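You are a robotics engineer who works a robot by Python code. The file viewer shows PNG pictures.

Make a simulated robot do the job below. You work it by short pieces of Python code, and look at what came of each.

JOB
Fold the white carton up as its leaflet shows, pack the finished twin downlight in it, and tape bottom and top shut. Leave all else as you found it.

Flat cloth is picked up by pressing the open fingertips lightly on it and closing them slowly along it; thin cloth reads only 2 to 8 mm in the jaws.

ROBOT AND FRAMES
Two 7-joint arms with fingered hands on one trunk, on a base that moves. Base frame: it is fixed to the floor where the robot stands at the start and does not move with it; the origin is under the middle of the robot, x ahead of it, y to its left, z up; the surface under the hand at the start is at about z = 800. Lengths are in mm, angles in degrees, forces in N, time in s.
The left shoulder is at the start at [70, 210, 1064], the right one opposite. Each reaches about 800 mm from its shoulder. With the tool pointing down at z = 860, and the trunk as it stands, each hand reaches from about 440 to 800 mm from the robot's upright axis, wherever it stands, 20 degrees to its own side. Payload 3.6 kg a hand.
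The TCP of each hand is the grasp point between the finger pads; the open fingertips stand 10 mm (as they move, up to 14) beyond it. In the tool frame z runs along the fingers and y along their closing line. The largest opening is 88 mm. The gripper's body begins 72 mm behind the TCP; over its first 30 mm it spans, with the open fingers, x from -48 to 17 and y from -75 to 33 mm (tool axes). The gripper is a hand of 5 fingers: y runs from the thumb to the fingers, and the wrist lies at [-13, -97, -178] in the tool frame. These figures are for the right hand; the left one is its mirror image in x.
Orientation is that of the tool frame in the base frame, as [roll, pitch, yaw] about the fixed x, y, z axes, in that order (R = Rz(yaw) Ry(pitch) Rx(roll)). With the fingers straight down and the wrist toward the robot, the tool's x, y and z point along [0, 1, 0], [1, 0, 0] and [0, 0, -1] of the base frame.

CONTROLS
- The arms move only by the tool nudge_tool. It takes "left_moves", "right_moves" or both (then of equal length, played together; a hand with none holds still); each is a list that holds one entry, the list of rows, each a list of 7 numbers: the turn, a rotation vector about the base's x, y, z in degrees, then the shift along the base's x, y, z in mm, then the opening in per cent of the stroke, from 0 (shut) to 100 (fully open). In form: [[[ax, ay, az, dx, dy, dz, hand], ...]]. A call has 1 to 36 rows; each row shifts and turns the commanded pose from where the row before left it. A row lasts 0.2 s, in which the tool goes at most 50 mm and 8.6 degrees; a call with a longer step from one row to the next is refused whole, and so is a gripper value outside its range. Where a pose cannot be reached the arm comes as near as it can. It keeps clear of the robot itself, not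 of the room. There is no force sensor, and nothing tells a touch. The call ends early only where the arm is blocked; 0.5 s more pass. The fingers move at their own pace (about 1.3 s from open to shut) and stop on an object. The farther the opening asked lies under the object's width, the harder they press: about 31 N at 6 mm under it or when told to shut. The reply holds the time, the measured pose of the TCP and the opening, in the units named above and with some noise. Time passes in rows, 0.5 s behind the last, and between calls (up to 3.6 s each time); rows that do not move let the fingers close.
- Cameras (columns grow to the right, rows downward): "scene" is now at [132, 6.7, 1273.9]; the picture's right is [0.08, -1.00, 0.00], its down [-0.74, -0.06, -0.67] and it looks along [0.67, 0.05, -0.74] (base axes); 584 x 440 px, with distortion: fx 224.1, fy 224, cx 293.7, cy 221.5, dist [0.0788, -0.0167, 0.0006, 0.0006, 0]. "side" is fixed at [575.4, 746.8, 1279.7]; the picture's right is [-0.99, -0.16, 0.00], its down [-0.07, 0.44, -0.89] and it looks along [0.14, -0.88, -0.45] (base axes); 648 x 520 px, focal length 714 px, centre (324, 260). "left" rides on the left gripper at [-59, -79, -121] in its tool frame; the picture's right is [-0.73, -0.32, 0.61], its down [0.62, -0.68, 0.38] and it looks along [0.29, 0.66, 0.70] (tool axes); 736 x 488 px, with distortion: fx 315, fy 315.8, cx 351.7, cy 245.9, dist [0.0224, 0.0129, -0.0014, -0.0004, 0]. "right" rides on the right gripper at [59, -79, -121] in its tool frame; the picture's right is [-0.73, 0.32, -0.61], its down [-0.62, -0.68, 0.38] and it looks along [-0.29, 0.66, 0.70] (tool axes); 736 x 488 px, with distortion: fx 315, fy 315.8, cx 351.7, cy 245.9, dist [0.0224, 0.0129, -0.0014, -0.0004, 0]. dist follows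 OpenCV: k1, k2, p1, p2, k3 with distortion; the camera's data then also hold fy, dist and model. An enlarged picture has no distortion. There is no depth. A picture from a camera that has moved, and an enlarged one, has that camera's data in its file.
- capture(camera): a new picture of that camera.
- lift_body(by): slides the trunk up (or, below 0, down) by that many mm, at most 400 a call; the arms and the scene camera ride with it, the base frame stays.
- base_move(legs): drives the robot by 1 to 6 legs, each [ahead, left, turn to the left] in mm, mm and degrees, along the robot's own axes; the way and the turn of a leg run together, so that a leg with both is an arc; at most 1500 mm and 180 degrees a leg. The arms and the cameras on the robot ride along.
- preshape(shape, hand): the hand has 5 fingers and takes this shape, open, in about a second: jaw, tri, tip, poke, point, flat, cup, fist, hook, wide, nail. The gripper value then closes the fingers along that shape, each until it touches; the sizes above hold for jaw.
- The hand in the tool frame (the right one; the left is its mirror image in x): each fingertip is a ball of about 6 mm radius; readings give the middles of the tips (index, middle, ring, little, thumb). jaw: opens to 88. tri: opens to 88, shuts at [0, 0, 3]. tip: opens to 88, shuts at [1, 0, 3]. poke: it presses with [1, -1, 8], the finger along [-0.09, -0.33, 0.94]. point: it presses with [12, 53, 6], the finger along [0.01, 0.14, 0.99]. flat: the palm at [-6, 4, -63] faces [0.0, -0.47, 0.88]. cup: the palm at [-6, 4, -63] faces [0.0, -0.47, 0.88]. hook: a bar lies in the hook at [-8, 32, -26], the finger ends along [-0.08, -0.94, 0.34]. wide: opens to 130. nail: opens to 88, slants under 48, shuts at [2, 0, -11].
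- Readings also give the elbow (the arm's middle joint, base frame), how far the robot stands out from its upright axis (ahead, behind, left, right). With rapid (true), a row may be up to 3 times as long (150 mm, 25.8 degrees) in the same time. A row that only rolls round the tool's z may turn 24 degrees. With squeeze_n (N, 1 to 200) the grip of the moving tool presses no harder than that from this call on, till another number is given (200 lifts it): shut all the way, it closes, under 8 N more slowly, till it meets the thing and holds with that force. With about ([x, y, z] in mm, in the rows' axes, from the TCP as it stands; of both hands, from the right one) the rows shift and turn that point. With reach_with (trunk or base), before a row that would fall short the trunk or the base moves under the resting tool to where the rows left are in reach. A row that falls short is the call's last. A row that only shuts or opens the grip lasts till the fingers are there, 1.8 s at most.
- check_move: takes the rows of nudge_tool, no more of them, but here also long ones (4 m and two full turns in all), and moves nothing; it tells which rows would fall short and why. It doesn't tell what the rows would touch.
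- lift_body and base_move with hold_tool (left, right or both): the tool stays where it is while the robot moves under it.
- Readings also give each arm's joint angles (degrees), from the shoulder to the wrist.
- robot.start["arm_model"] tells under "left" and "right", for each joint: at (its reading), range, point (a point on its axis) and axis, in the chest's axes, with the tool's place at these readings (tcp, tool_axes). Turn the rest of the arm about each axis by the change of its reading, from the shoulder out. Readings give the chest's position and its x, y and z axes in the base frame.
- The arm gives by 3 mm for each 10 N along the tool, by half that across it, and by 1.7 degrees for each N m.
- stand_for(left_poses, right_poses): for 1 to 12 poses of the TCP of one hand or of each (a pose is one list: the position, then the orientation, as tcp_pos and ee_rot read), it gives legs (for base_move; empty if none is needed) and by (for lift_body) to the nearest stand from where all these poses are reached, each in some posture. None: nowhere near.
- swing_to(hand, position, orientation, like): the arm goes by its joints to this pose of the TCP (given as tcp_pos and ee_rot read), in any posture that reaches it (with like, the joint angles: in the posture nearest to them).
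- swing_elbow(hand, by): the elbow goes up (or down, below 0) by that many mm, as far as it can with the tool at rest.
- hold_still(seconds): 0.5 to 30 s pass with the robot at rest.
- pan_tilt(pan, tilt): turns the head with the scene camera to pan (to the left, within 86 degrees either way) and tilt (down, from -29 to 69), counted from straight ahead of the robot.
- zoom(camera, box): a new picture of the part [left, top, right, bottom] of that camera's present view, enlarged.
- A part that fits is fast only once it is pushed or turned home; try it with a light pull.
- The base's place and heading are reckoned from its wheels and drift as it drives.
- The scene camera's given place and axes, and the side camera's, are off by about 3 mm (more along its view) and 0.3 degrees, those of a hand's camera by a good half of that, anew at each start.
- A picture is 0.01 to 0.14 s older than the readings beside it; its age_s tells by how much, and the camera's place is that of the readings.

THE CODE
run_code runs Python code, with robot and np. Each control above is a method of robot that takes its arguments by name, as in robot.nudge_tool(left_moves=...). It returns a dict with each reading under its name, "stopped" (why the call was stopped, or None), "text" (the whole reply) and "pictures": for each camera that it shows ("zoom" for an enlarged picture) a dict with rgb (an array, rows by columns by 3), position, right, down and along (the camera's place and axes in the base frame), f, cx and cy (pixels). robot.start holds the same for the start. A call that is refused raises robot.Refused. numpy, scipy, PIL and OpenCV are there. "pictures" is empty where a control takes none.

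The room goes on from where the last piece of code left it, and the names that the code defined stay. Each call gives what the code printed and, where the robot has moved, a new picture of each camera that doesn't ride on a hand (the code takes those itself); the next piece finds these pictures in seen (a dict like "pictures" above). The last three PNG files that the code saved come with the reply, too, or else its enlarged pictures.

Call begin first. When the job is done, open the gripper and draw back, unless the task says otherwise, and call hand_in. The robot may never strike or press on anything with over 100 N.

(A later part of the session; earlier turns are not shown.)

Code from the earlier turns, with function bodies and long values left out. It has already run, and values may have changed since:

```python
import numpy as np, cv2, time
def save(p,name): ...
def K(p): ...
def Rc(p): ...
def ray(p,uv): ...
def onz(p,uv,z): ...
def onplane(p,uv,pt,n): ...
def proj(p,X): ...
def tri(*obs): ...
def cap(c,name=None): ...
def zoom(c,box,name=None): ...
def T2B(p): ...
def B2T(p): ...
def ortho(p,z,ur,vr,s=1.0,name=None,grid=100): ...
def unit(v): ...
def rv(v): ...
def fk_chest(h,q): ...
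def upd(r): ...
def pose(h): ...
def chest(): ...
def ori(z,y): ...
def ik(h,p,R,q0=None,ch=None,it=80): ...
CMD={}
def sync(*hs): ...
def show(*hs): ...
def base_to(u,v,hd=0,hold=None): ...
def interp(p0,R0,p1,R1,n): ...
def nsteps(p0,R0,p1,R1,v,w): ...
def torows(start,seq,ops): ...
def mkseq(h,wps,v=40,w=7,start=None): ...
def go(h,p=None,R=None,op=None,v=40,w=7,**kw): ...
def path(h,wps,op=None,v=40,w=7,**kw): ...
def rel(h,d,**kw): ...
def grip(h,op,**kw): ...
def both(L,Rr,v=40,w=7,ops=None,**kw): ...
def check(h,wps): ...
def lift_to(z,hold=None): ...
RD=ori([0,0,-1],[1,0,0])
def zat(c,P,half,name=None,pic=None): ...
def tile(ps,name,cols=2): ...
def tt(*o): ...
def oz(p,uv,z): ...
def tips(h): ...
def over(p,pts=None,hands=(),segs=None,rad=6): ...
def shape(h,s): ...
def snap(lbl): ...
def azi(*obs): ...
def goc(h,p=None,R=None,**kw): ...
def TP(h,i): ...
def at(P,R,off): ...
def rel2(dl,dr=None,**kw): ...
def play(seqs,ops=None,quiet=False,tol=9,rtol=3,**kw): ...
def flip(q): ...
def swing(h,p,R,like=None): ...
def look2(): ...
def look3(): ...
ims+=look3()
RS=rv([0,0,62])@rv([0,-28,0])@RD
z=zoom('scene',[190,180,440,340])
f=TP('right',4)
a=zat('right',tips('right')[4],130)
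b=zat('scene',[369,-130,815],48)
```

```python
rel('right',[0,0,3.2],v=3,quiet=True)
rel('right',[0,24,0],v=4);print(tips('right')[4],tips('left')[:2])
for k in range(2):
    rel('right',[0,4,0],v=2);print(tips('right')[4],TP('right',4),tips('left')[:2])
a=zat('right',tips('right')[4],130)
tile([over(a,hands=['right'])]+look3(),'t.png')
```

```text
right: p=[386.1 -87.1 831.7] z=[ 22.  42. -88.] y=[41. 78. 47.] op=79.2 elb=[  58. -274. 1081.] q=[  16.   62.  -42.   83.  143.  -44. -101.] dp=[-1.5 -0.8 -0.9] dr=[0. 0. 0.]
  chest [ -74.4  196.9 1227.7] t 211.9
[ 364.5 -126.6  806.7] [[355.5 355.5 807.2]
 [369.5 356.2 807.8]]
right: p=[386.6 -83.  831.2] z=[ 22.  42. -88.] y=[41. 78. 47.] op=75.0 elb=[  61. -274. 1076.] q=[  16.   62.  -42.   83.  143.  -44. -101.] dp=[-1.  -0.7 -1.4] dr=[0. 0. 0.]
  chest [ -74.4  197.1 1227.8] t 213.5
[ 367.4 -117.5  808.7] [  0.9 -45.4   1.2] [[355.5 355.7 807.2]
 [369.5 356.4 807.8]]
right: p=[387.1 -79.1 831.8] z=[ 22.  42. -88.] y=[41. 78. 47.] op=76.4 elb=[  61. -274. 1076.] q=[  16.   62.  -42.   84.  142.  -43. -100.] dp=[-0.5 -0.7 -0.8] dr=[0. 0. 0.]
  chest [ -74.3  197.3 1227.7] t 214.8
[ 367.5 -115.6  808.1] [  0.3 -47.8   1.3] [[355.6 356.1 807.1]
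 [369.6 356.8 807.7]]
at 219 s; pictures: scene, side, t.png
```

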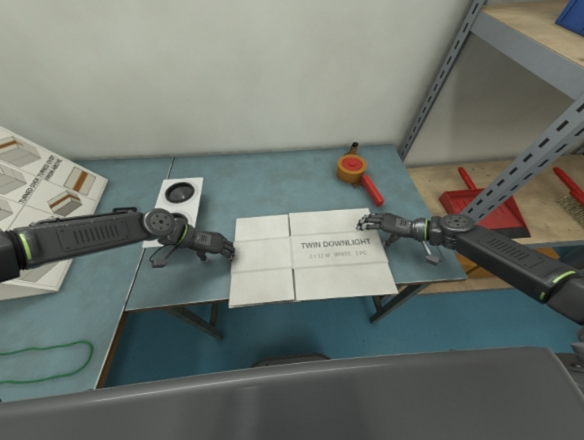

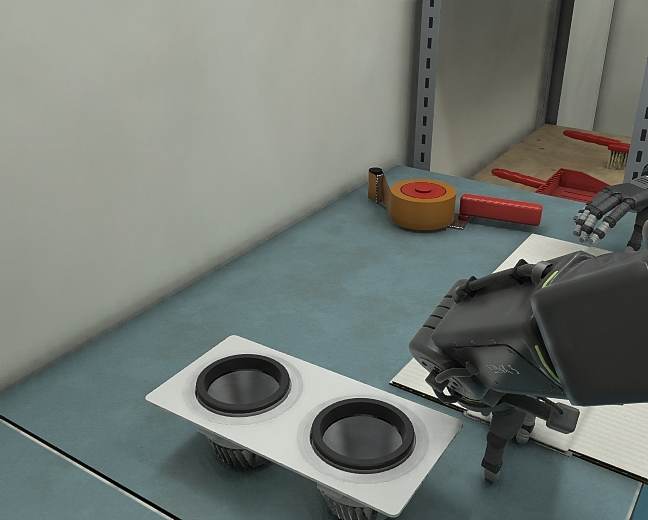

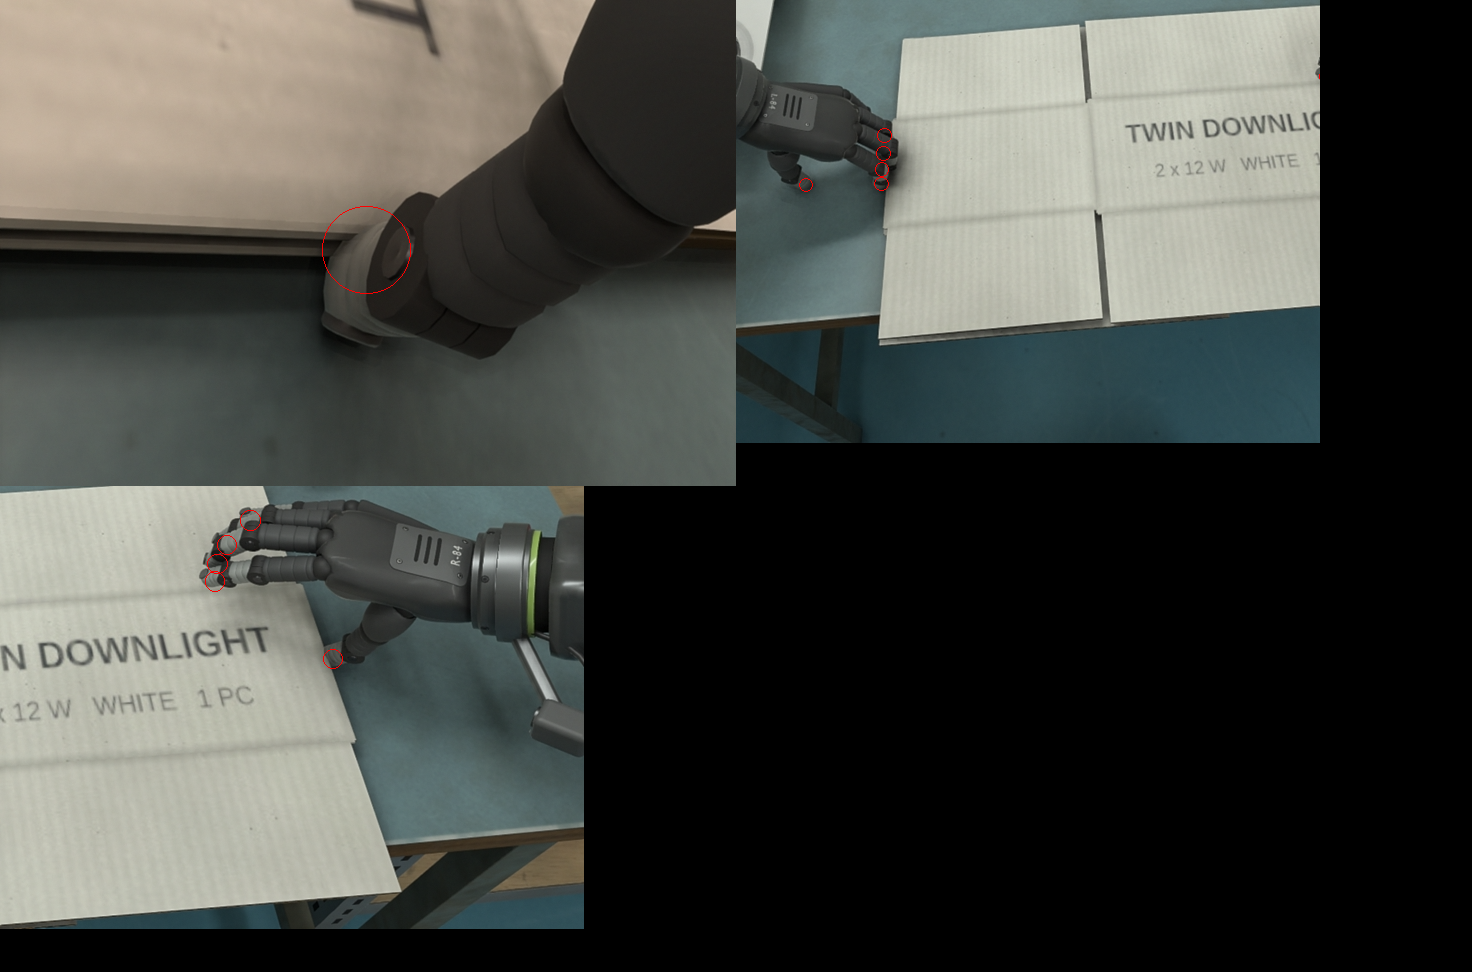

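```python
rel('right',[0,4,1],v=2);print(tips('right')[4],TP('right',4),tips('left')[:2])
ims=look3()
rel('right',[0,3,16],v=3);print(tips('right')[4],TP('right',4),tips('left')[:2])
a=zat('right',tips('right')[4],130)
tile(ims+look3()+[a],'t.png')
```

```text
right: p=[387.2 -76.3 834.6] z=[ 22.  42. -88.] y=[41. 78. 47.] op=77.2 elb=[  61. -275. 1076.] q=[  16.   62.  -43.   85.  142.  -42. -100.] dp=[-0.4 -2.   1. ] dr=[-0.1 -0.2 -0.1]
  chest [ -74.5  197.4 1227.7] t 221.7
[ 366.7 -115.4  810.7] [ -0.1 -50.2   0.2] [[354.3 357.6 805.6]
 [369.4 357.9 805.6]]
right: p=[386.7 -73.3 848.2] z=[ 22.  41. -88.] y=[41. 78. 47.] op=77.2 elb=[  58. -277. 1086.] q=[ 16.  64. -42.  88. 142. -41. -97.] dp=[-0.8 -2.  -1.4] dr=[-0.4 -0.   0. ]
  chest [ -74.3  197.2 1227.7] t 226.1
[ 366.4 -112.8  824.3] [ -0.4 -50.4   0.4] [[354.8 357.9 805.7]
 [369.  357.9 805.1]]
at 230 s; pictures: scene, side, t.png
```

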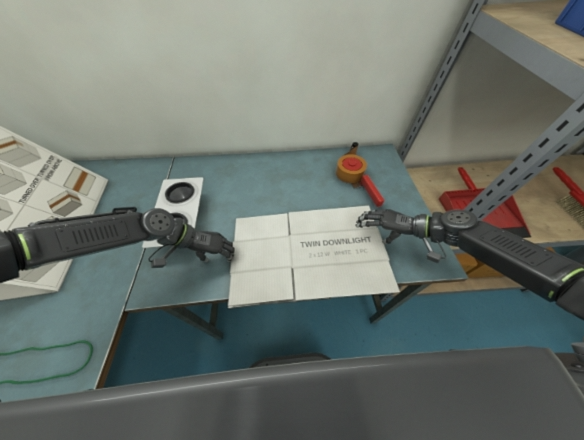

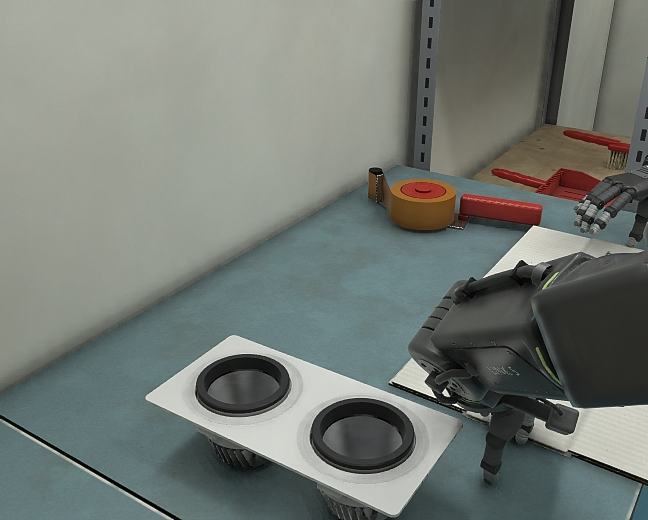

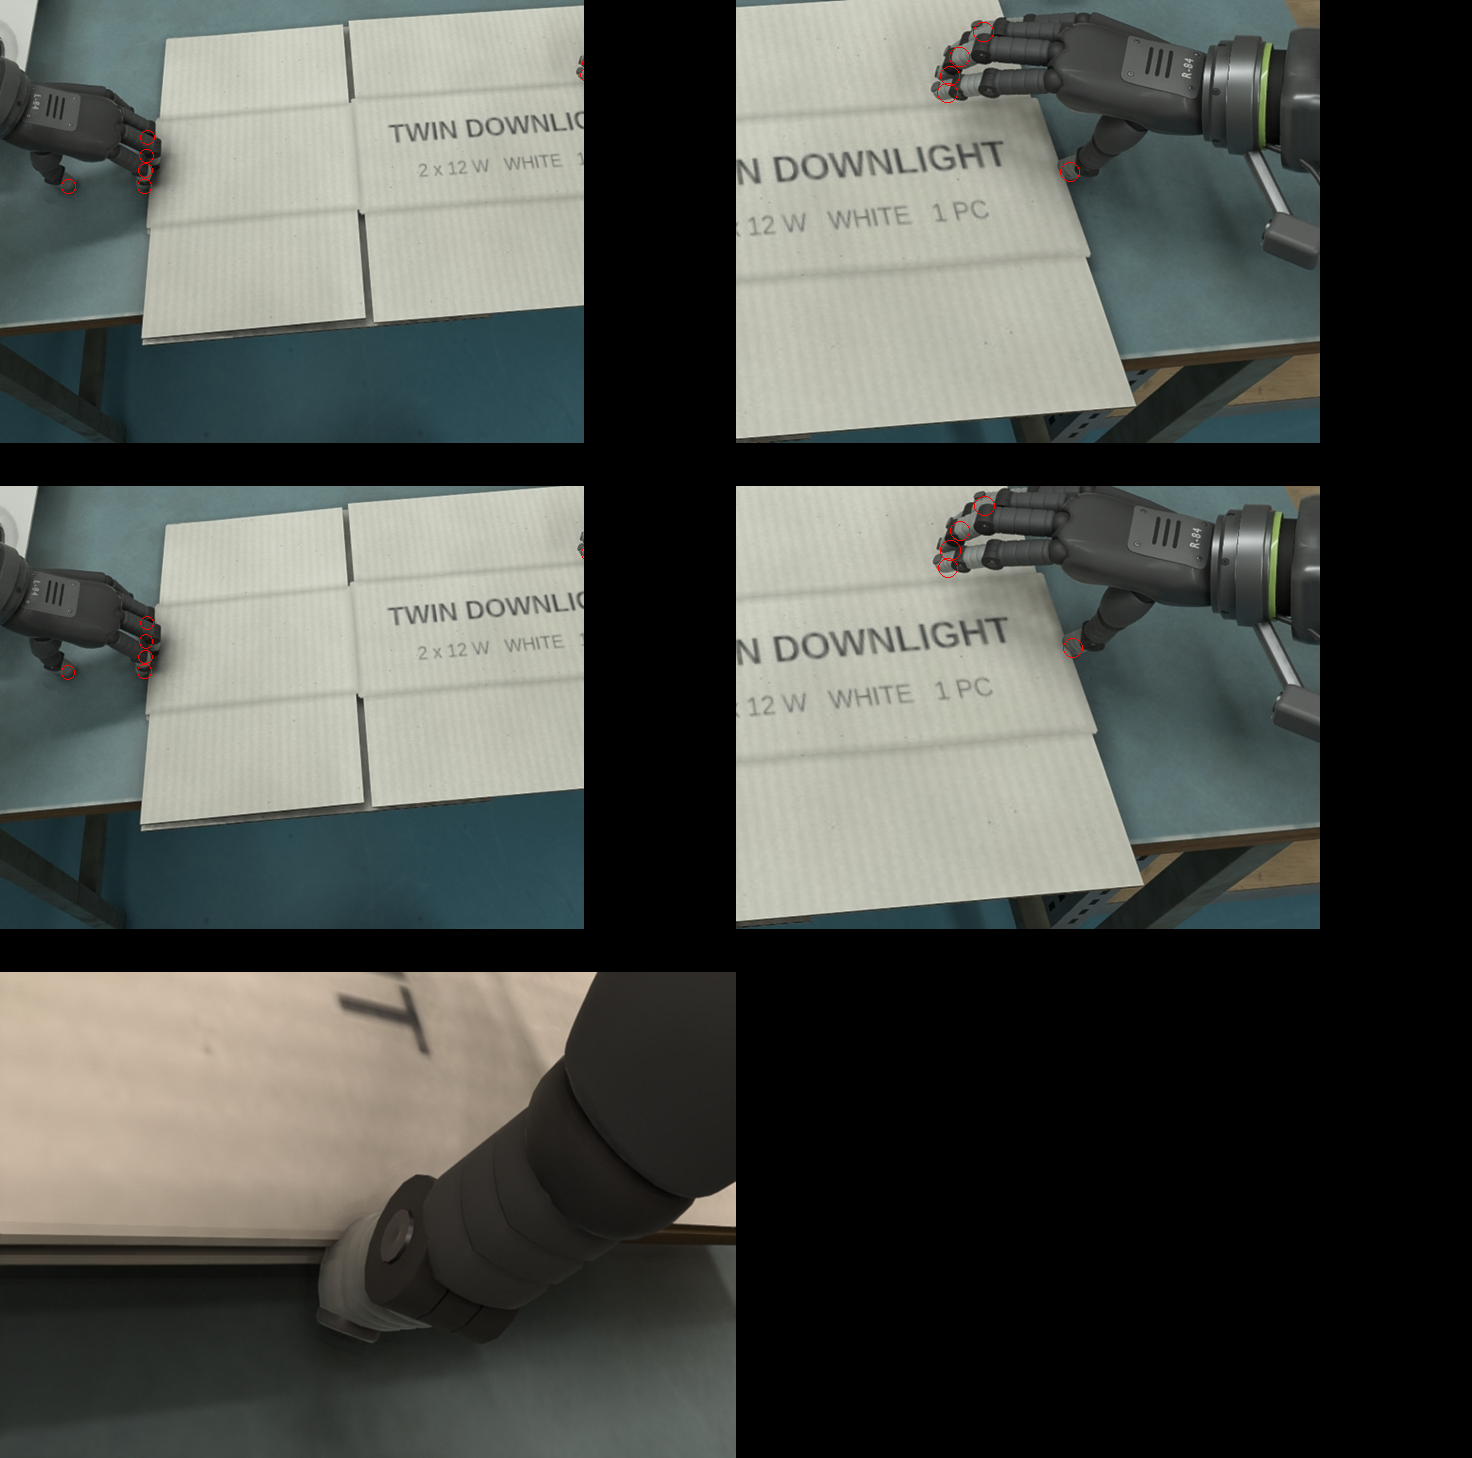

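```python
rel('right',[0,-5,-14],v=3,quiet=True);rel2([0,12,0],[0,-15,0],v=4,quiet=True);rel2([0,0,130],[0,0,130],v=25,quiet=True)
base_to(-190,170,0);upd(robot.pan_tilt(pan=0,tilt=50));upd(robot.hold_still(seconds=0.5));sync()
RT1=rv([0,0,20])@rv([0,-40,0])@RD
RL1=rv([0,0,-45])@RD
both(([380,330,940],RL1),([260,-120,950],RT1))
z=zoom('scene',[170,170,430,330])
ortho(z,810,(200,560),(-200,420),2,'o.png',50)
```

```text
base [-191.1  171.4    0. ] 0.09999999999999787 None
left: p=[380.1 328.5 939.8] z=[   0.    0. -100.] y=[ 71. -70.   0.] op=54.0 elb=[ 115.  573. 1246.] q=[  95.   44. -120.   92.   91.  -26.    3.] dp=[ 0.1 -1.5 -0.2] dr=[ 0.  -0.1  0.2]
right: p=[ 260.1 -121.4  947.9] z=[ 60.  22. -77.] y=[72. 26. 64.] op=85.0 elb=[-163. -316. 1107.] q=[-33.  63.   2. 123. 144.   9. -90.] dp=[ 0.1 -1.4 -2.1] dr=[0.2 0.2 0.1]
  chest [-187.4  167.2 1238.1] t 242.7
at 243 s; pictures: scene, side, o.png
```

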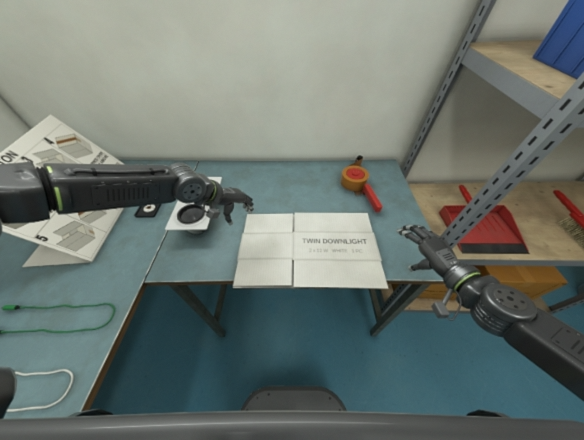

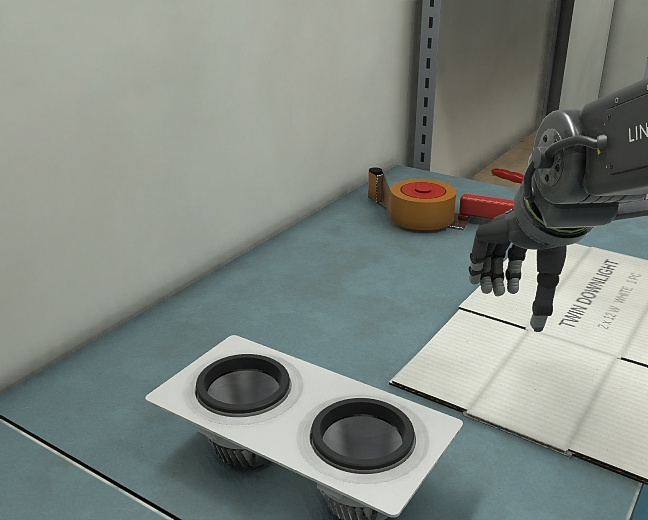

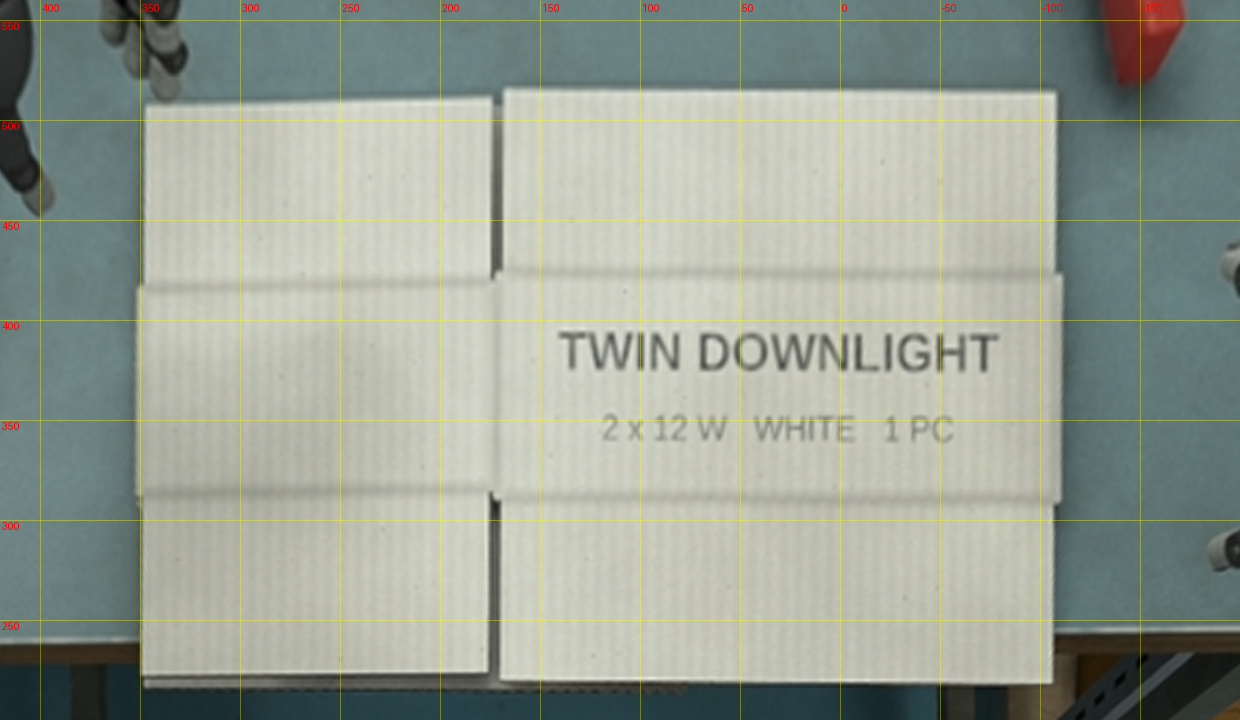

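```python
def touch(h,d,step=2.0,thr=1.6,maxn=12,verbose=False):
    d=unit(d);e0=(pose(h)[0]-CMD[h][0])@d
    for k in range(maxn):
        rel(h,d*step,v=3,quiet=True);e=(pose(h)[0]-CMD[h][0])@d-e0
        if verbose: print(k,round(e,1),pose(h)[0])
        if -e>thr: print('touch',h,pose(h)[0],round(e,1));return True
    print('no touch',pose(h)[0]);return False
f=TP('right',4)
both(([372,205,850],RL1),(at([195,40,850],RT1,f),RT1),quiet=True);sync()
both(([372,205,826],RL1),(at([203,40,808],RT1,f),RT1),v=10,quiet=True);sync()
touch('left',[0,0,-1]);print(tips('left'))
go('right',at([209,40,808],RT1,TP('right',4)),v=3);print(tips('right')[4])
a=zat('right',tips('right')[4],130);b=zat('scene',[219,40,812],48)
tile([over(a,hands=['right']),over(b,hands=['right'])],'t.png')
```

```text
touch left [373.1 205.7 823. ] -1.7
[[391.9 179.6 818.9]
 [401.8 189.5 819.4]
 [412.4 199.1 823.2]
 [423.  206.6 833.5]
 [350.1 229.3 819.9]]
right: p=[243.   54.7 840.4] z=[ 61.  22. -76.] y=[72. 27. 65.] op=85.0 elb=[-147. -213.  977.] q=[ -11.   37.  -36.  116.  128.   24. -103.] dp=[-1.6  1.5 -0.4] dr=[0. 0. 0.]
  chest [-189.   166.3 1231.1] t 248.4
[207.6  41.2 807.5]
at 248 s; pictures: scene, side, t.png
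```

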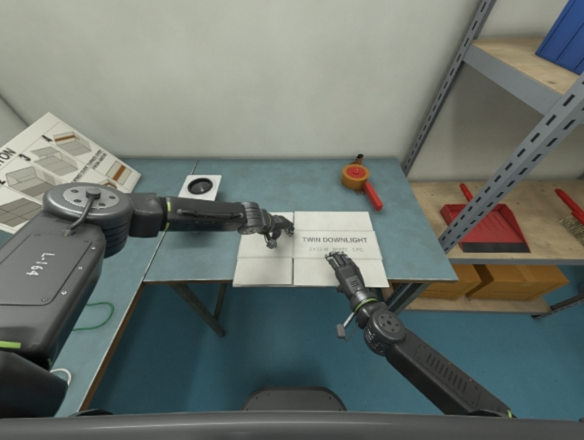

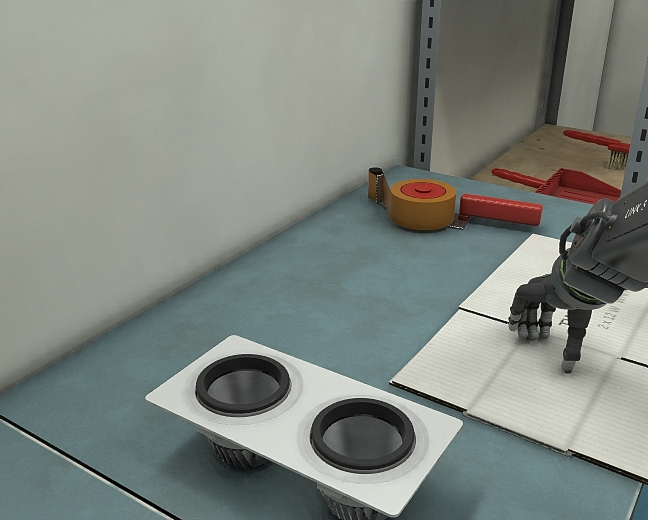

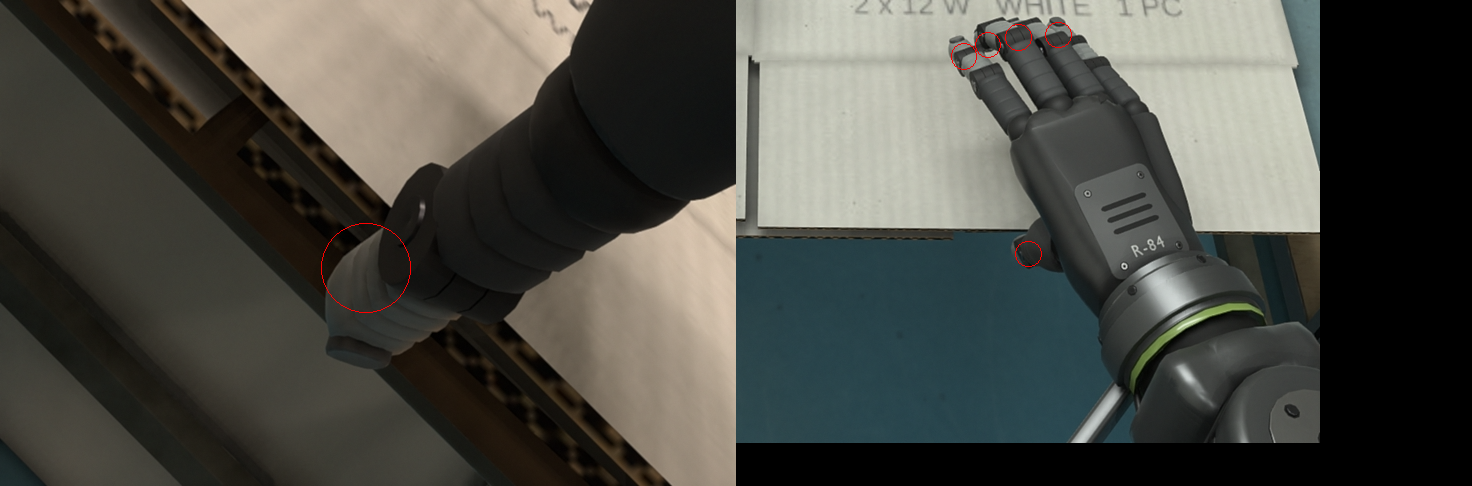

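```python
rel('right',[3,0,0],v=3,quiet=True)
touch('right',[1,0,0],step=1.5,thr=0.9,maxn=4,verbose=True);print(tips('right')[4],TP('right',4))
f=np.array([-0.1,-49.6,1.5]);T0=CMD['right'][0]+CMD['right'][1]@f;print(T0)
Hh=np.array([311,40,811.]);r0=np.linalg.norm((T0-Hh)[[0,2]]);a0=np.degrees(np.arctan2(T0[2]-Hh[2],Hh[0]-T0[0]));print(r0,a0)
def arcp(a,r): return Hh+r*np.array([-np.cos(np.radians(a)),0,np.sin(np.radians(a))])
path('right',[at(arcp(a0+k*3,r0-k*0.3),RT1,f) for k in range(1,6)],v=6)
a=zat('right',tips('right')[4],150);b=zat('scene',[219,40,812],48)
tile([over(a,hands=['right']),over(b,hands=['right'])],'t.png')
```

```text
0 0.8 [247.8  53.6 841.9]
1 0.2 [248.8  53.9 839.5]
2 1.6 [251.6  54.4 840.5]
3 1.0 [252.6  53.5 839.8]
no touch [252.6  53.5 839.8]
[219.3  41.3 808.1] [  0.2 -47.5   1.4]
[219.1  40.1 807.6]
91.94718754285282 -2.090917336409487
right: p=[256.6  52.5 864.1] z=[ 61.  22. -76.] y=[72. 27. 65.] op=76.3 elb=[-124. -232.  984.] q=[  -6.   40.  -39.  118.  135.   28. -106.] dp=[-1.  -0.2 -0.1] dr=[0. 0. 0.]
  chest [-188.7  166.8 1230.3] t 254.6
at 257 s; pictures: scene, side, t.png
```

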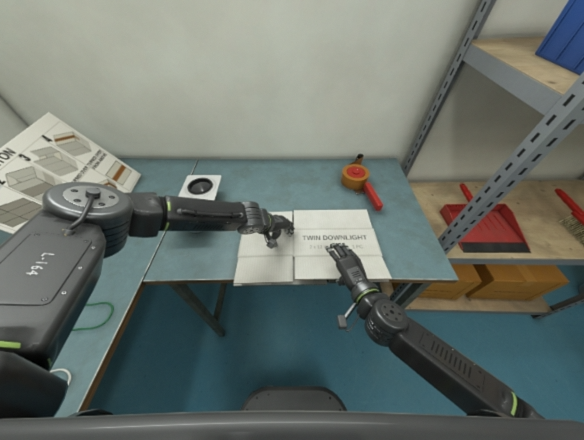

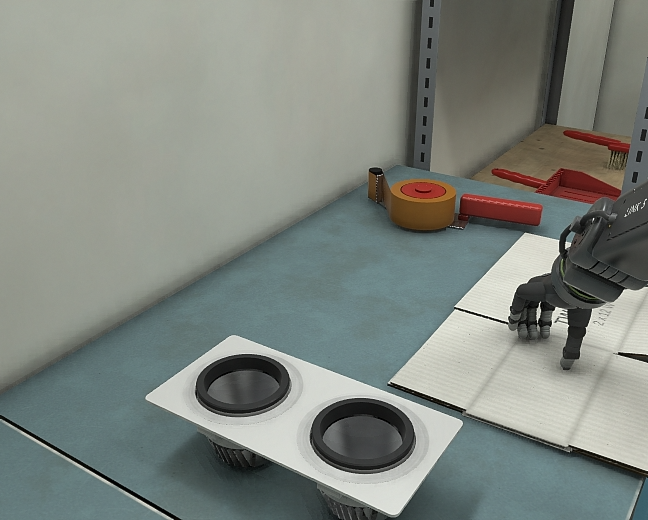

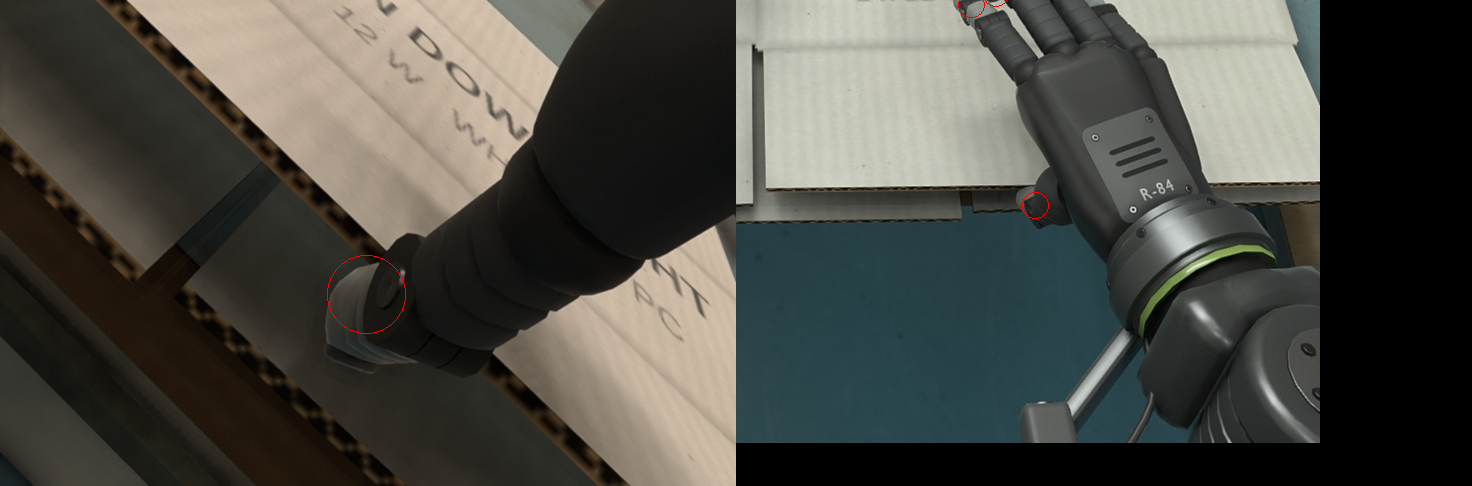

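```python
Hh=np.array([315,40,811.])
wp=[(20,93),(28,92),(36,90),(44,88),(52,86),(60,84),(70,82),(80,81),(90,80),(100,80),(108,80)]
path('right',[at(arcp(a,r),RT1,f) for a,r in wp],v=13)
A=cap('side');A2=cap('scene')
path('right',[at(arcp(a,r),RT1,f) for a,r in [(95,82),(80,85),(65,95),(55,125)]],v=13)
tile([A,A2],'t.png')
```

```text
right: p=[374.   53.4 921.1] z=[ 61.  22. -76.] y=[72. 27. 64.] op=80.4 elb=[  -8. -229. 1015.] q=[  23.   42.  -50.  109.  159.   32. -112.] dp=[-0.5  0.6  1. ] dr=[0.1 0.1 0.1]
  chest [-188.4  166.7 1231. ] t 262.7
right: p=[277.8  53.6 945.4] z=[ 61.  22. -76.] y=[72. 27. 64.] op=80.4 elb=[ -57. -268. 1031.] q=[  11.   51.  -50.  130.  152.   43. -109.] dp=[-0.3  0.8 -1. ] dr=[-0.   0.1 -0. ]
  chest [-187.3  166.3 1231.6] t 266.7
at 267 s; pictures: scene, side, t.png
```

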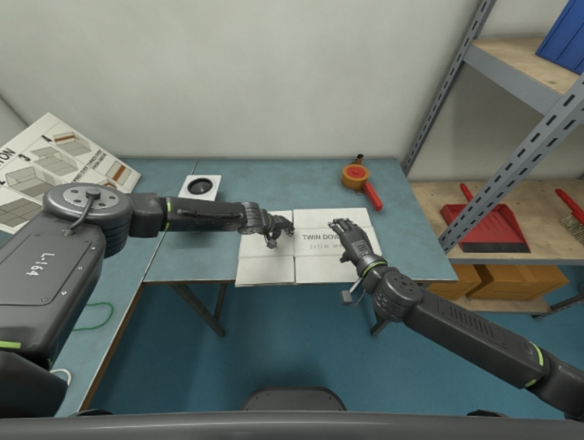

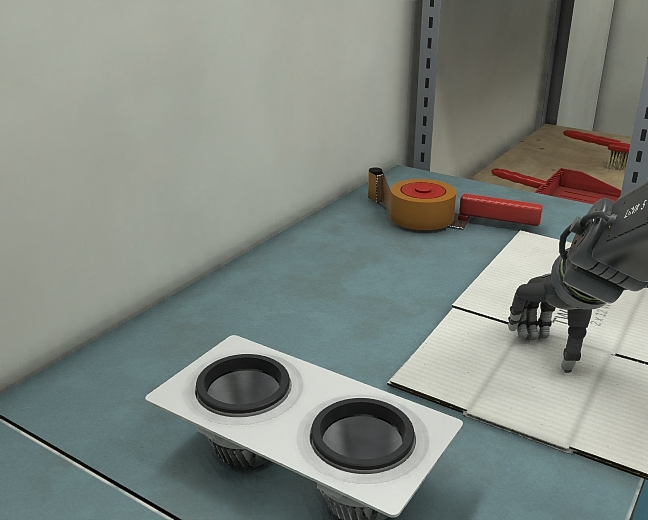

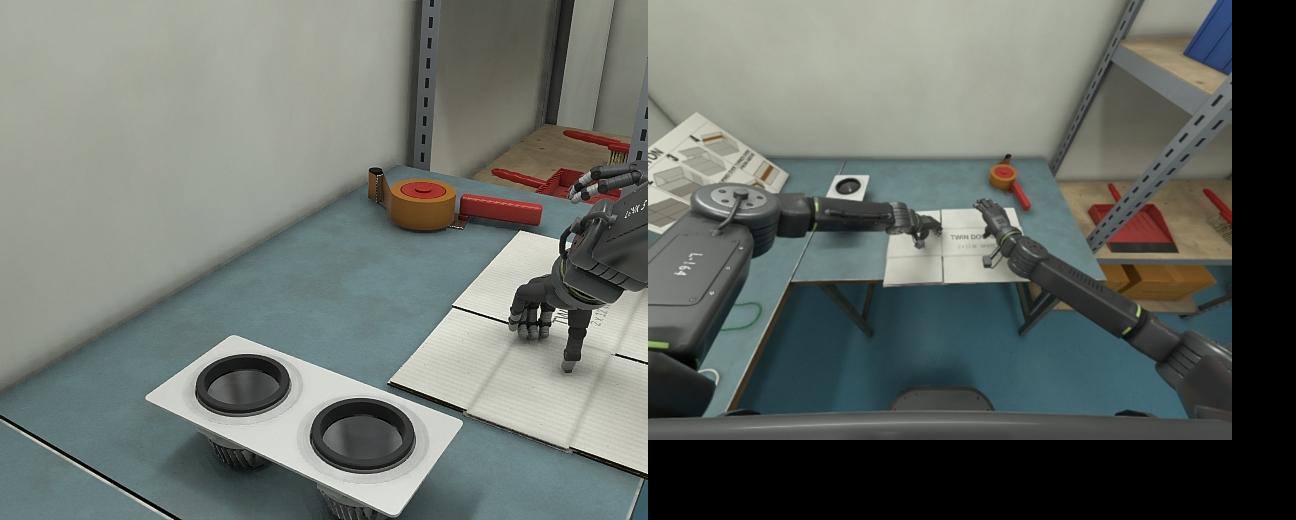

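```python
rel('left',[0,0,15],v=8,quiet=True);go('left',[405,135,835],v=20,quiet=True);sync('left');go('left',[405,135,826],v=5,quiet=True)
touch('left',[0,0,-1]);rel('left',[0,0,-2],quiet=True);show('left')
RT2=rv([0,0,15])@rv([0,-55,0])@RD
go('right',at([170,0,830],RT2,f),RT2,quiet=True);grip('right',96,quiet=True);grip('right',100)
z=zoom('scene',[220,220,400,320])
ortho(z,811,(180,400),(-150,250),3,'o.png',20)
RT3=rv([0,0,10])@rv([0,-70,0])@RD
check('right',[at([222,30,808],RT2,f),(at([245,30,835],RT3,f),RT3)])
```

```text
touch left [404.9 133.4 823.4] -3.3
left: p=[405.3 133.7 823.6] z=[   1.    0. -100.] y=[ 71. -71.   1.] op=52.8 elb=[ 178.  395. 1151.] q=[  78.    8. -118.   61.   77.  -22.   23.] dp=[ 0.3 -1.3  5.6] dr=[-0.2 -0.5 -0.1]
  chest [-189.1  166.6 1230.3] t 277.3
right: p=[193.9   6.6 872.1] z=[ 79.  22. -58.] y=[56. 15. 82.] op=84.5 elb=[-181. -255. 1012.] q=[-22.  46. -37. 118.  82.  39. -57.] dp=[-2.3 -0.6  0.6] dr=[0.2 0.4 0.1]
  chest [-190.1  165.9 1229.7] t 281.1
right every row is in reach
right fingertips at the last pose, as now bent (base frame): [[270.0, -76.0, 924.0], [268.0, -90.0, 927.0], [261.0, -103.0, 928.0], [243.0, -111.0, 931.0], [235.0, -72.0, 834.0]]
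at 281 s; pictures: scene, side, o.png
```

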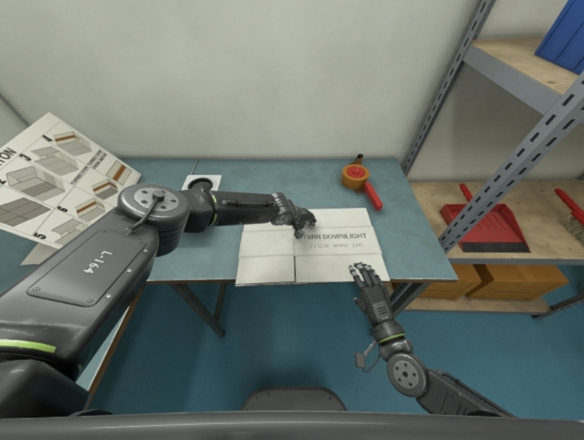

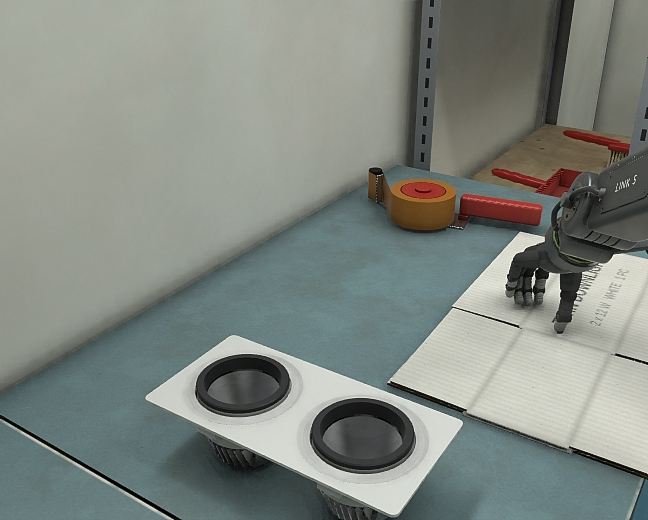

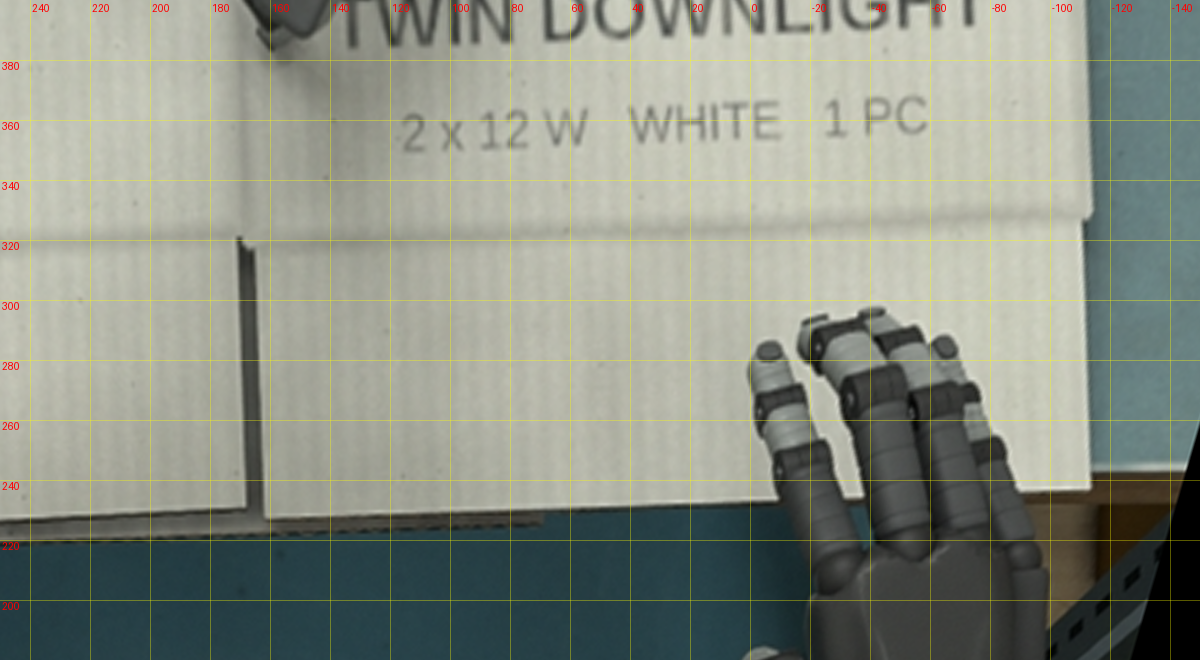

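```python
f=TP('right',4);print(f)
goc('right',at([212,30,807],RT2,f),v=15,quiet=True)
go('right',at([228,30,807],RT2,f),v=3);print(tips('right')[4],TP('right',4))
ims=[over(zat('right',tips('right')[4],150),hands=['right'])]
Hh=np.array([323,30,811.])
path('right',[at(arcp(a,r),RT2,f) for a,r in [(1,94),(5,93),(9,92),(12,90)]],v=6)
ims+=[over(zat('right',tips('right')[4],150),hands=['right'])]
go('right',at(arcp(12,76),RT3,f),RT3,v=5,w=3)
ims+=[over(zat('right',tips('right')[4],150),hands=['right']),zat('scene',[240,40,812],48)]
tile(ims,'t.png')
```

```text
[  0.4 -50.4   1.5]
right: p=[254.8  36.7 850.4] z=[ 79.  21. -58.] y=[55. 15. 82.] op=84.5 elb=[-145. -209.  974.] q=[-11.  36. -39. 108.  82.  33. -60.] dp=[-0.1 -0.1  1.3] dr=[-0.2  0.  -0. ]
  chest [-190.8  166.6 1231. ] t 284.9
[225.2  29.7 807.1] [  1.1 -52.9   0.1]
right: p=[263.4  36.6 872.1] z=[ 79.  21. -57.] y=[55. 15. 82.] op=86.7 elb=[-145. -209.  974.] q=[-11.  36. -36. 111.  88.  30. -66.] dp=[ 1.5 -0.2  0.2] dr=[-0.3 -0.2 -0.1]
  chest [-190.1  166.6 1231. ] t 286.7
right: p=[267.2  31.1 876.2] z=[ 93.  16. -34.] y=[34.  6. 94.] op=86.8 elb=[-132. -192.  962.] q=[ -7.  33. -43. 100.  65.  49. -46.] dp=[ 2.9 -1.3  1.5] dr=[-0.1 -0.1 -0.2]
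  chest [-190.   166.6 1231. ] t 288.4
at 288 s; pictures: scene, side, t.png
```

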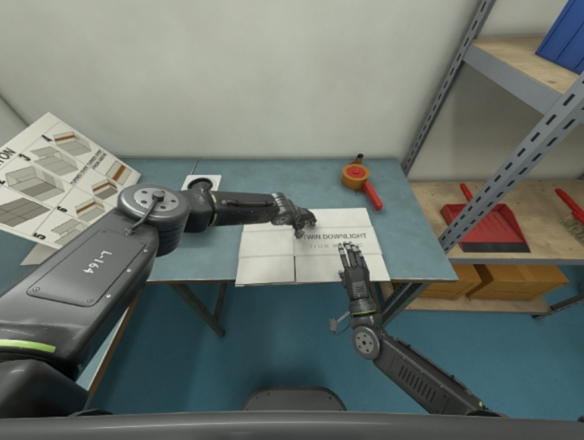

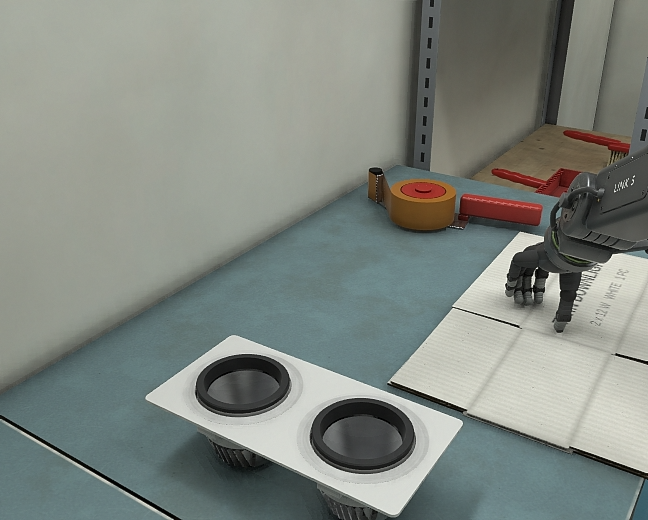

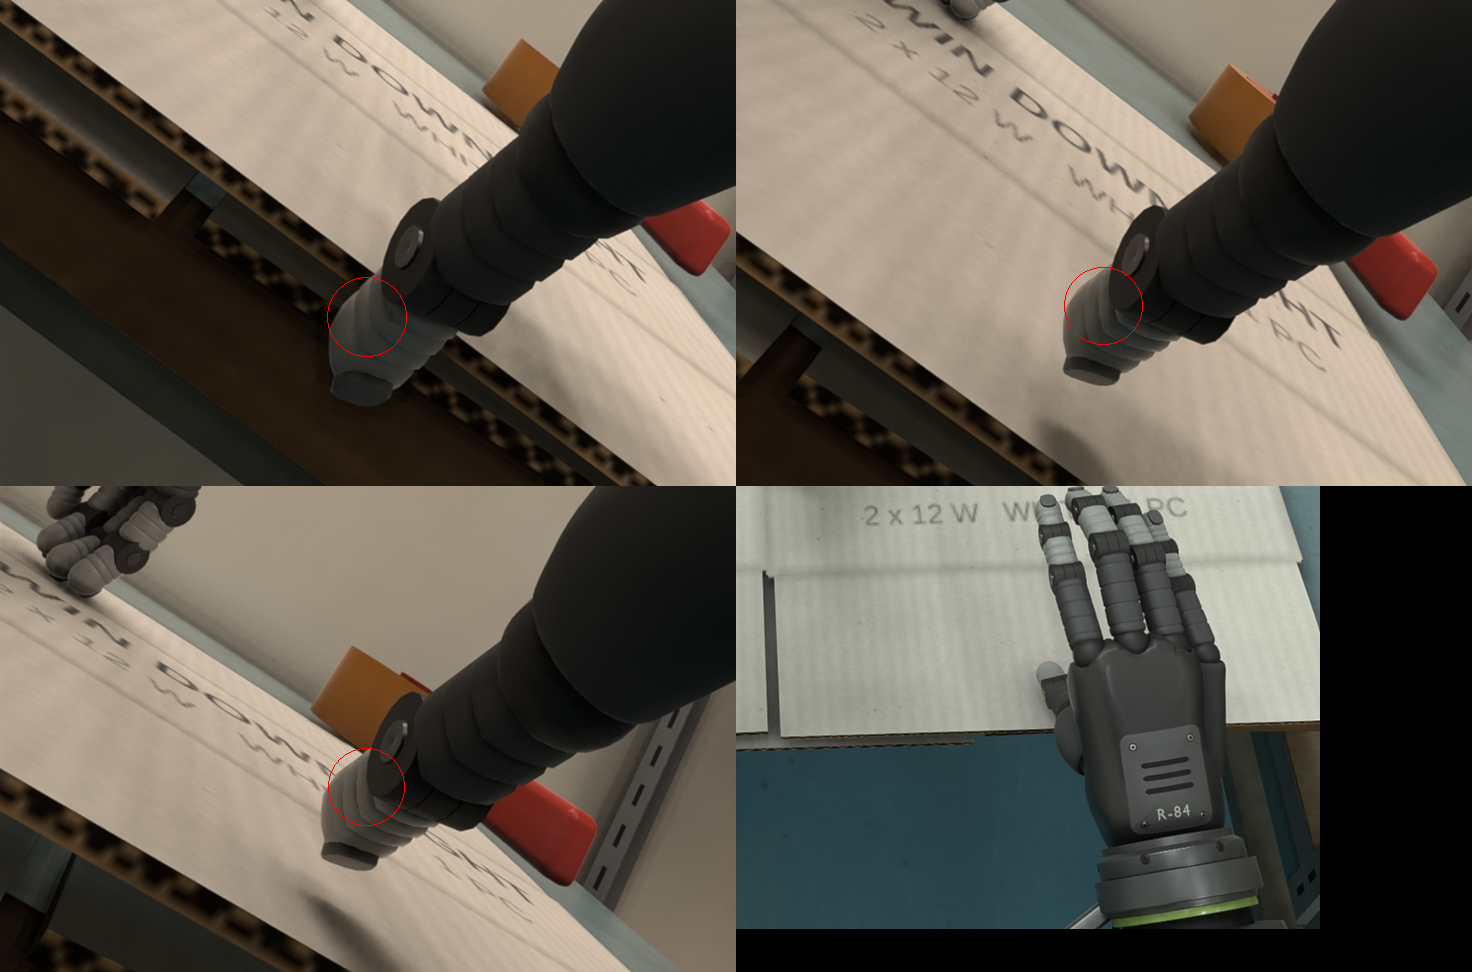

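```python
f=np.array([-0.1,-49.6,1.5])
go('right',at([205,30,835],RT1,f),RT1,v=15,w=5,quiet=True)
goc('right',at([212,30,809],RT1,f),v=10,quiet=True);print(tips('right')[4],TP('right',4))
for u in (224,227,230):
    go('right',at([u,30,809],RT1,f),v=3,quiet=True);print(tips('right')[4],TP('right',4),pose('right')[0]-CMD['right'][0])
ims=[over(zat('right',tips('right')[4],150),hands=['right'])]
path('right',[at(arcp(a,r),RT1,f) for a,r in [(1,93),(4,92),(7,91.5),(10,91)]],v=5);print(tips('right')[4],TP('right',4))
ims+=[over(zat('right',tips('right')[4],150),hands=['right'])]
tile(ims,'t.png')
```

```text
[212.6  29.8 810. ] [ -0.6 -49.8   1.5]
[223.2  29.7 805.5] [  0.2 -51.3   1.1] [ 0.8 -0.3 -2.5]
[223.6  31.4 808.1] [  1.3 -52.1   0.7] [-0.7  0.6  0.3]
[227.7  30.9 809.1] [  1.4 -50.    0.3] [-0.7 -0.4 -0.5]
right: p=[267.1  43.2 858.3] z=[ 60.  22. -77.] y=[72. 26. 64.] op=79.4 elb=[-107. -239.  999.] q=[ -2.  44. -42. 116. 133.  29. -98.] dp=[-1.1  0.4 -1.5] dr=[ 0.2  0.1 -0. ]
  chest [-188.   166.8 1231.5] t 299.5
[230.8  31.5 824.9] [  1.3 -50.6   1.1]
at 301 s; pictures: scene, side, t.png
```

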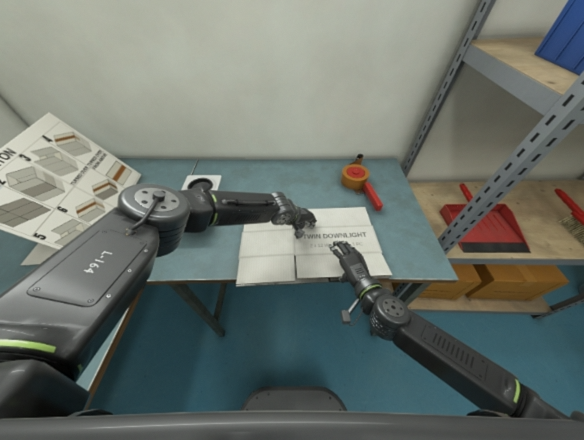

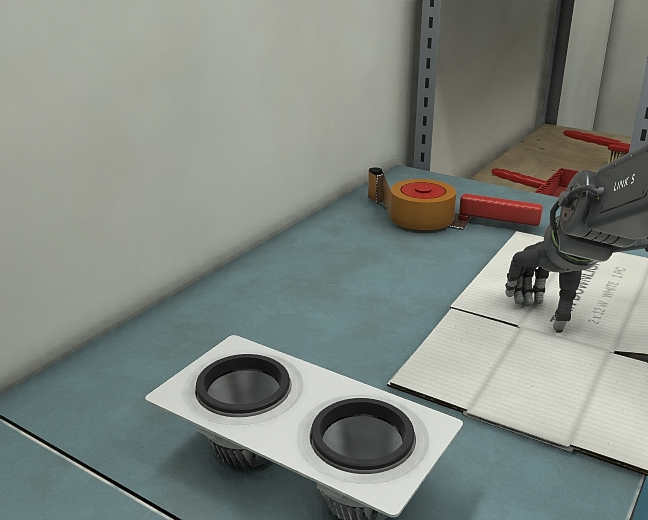

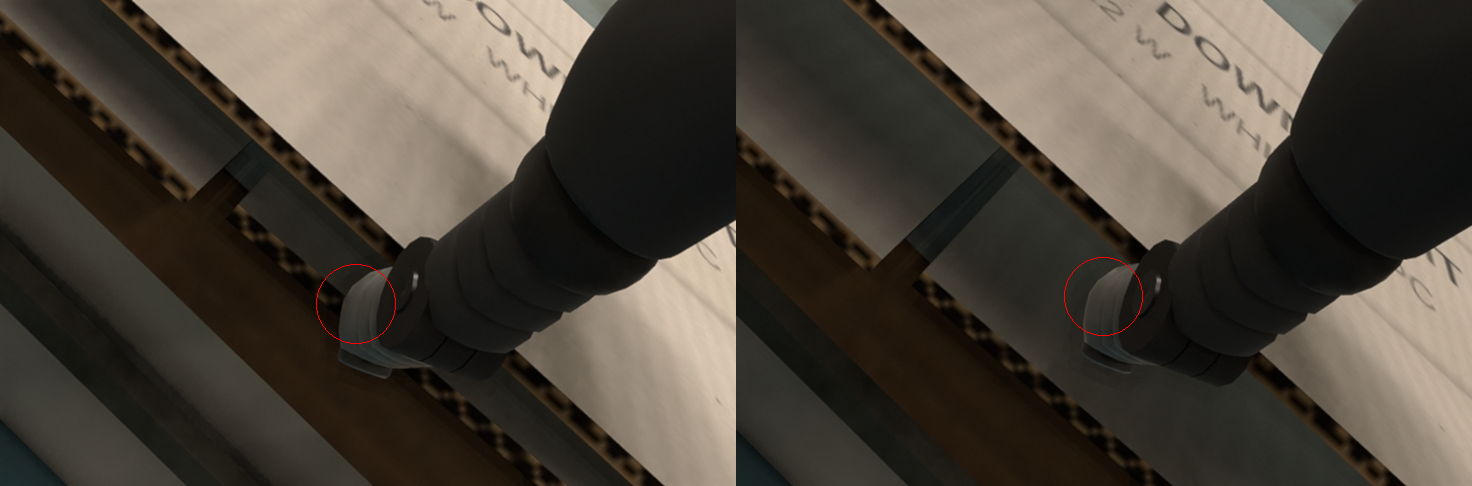

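```python
def pivot(h,c,R1,d=(0,0,0),w=3,**kw):
    p0,R0=CMD[h];c=np.array(c,float);C=p0+R0@c;n=nsteps(p0,R0,p0+np.array(d,float),R1,kw.pop('v',10),w)
    return play({h:[(P-R@c,R) for P,R in interp(C,R0,C+np.array(d,float),R1,n)]},**kw)
RT3=rv([0,0,15])@rv([0,-72,0])@RD
pivot('right',[0,-46,-4],RT3,d=[6,0,2]);print(tips('right')[4],TP('right',4))
ims=[over(zat('right',tips('right')[4],150),hands=['right'])]
rel('right',[10,0,0],v=3);print(tips('right')[4],TP('right',4))
ims+=[over(zat('right',tips('right')[4],150),hands=['right']),zat('scene',[240,60,812],48)]
tile(ims,'t.png')
```

```text
right: p=[257.2  33.6 876.5] z=[ 92.  24. -32.] y=[31.  8. 95.] op=78.8 elb=[-139. -198.  964.] q=[ -9.  34. -40.  99.  55.  46. -35.] dp=[ 1.2 -0.9 -1.3] dr=[-0.   0.4 -0.1]
  chest [-189.1  165.9 1230.7] t 305.8
[242.   29.  829.2] [ -0.6 -49.9  -0.2]
right: p=[265.7  33.9 876. ] z=[ 92.  25. -31.] y=[30.  8. 95.] op=78.6 elb=[-134. -194.  962.] q=[ -8.  33. -40.  98.  55.  46. -35.] dp=[-0.4 -0.6 -1.8] dr=[0.1 0.2 0.1]
  chest [-189.4  166.7 1230.8] t 308.8
[251.5  30.2 829.3] [  0.  -48.9   0.7]
at 311 s; pictures: scene, side, t.png
```

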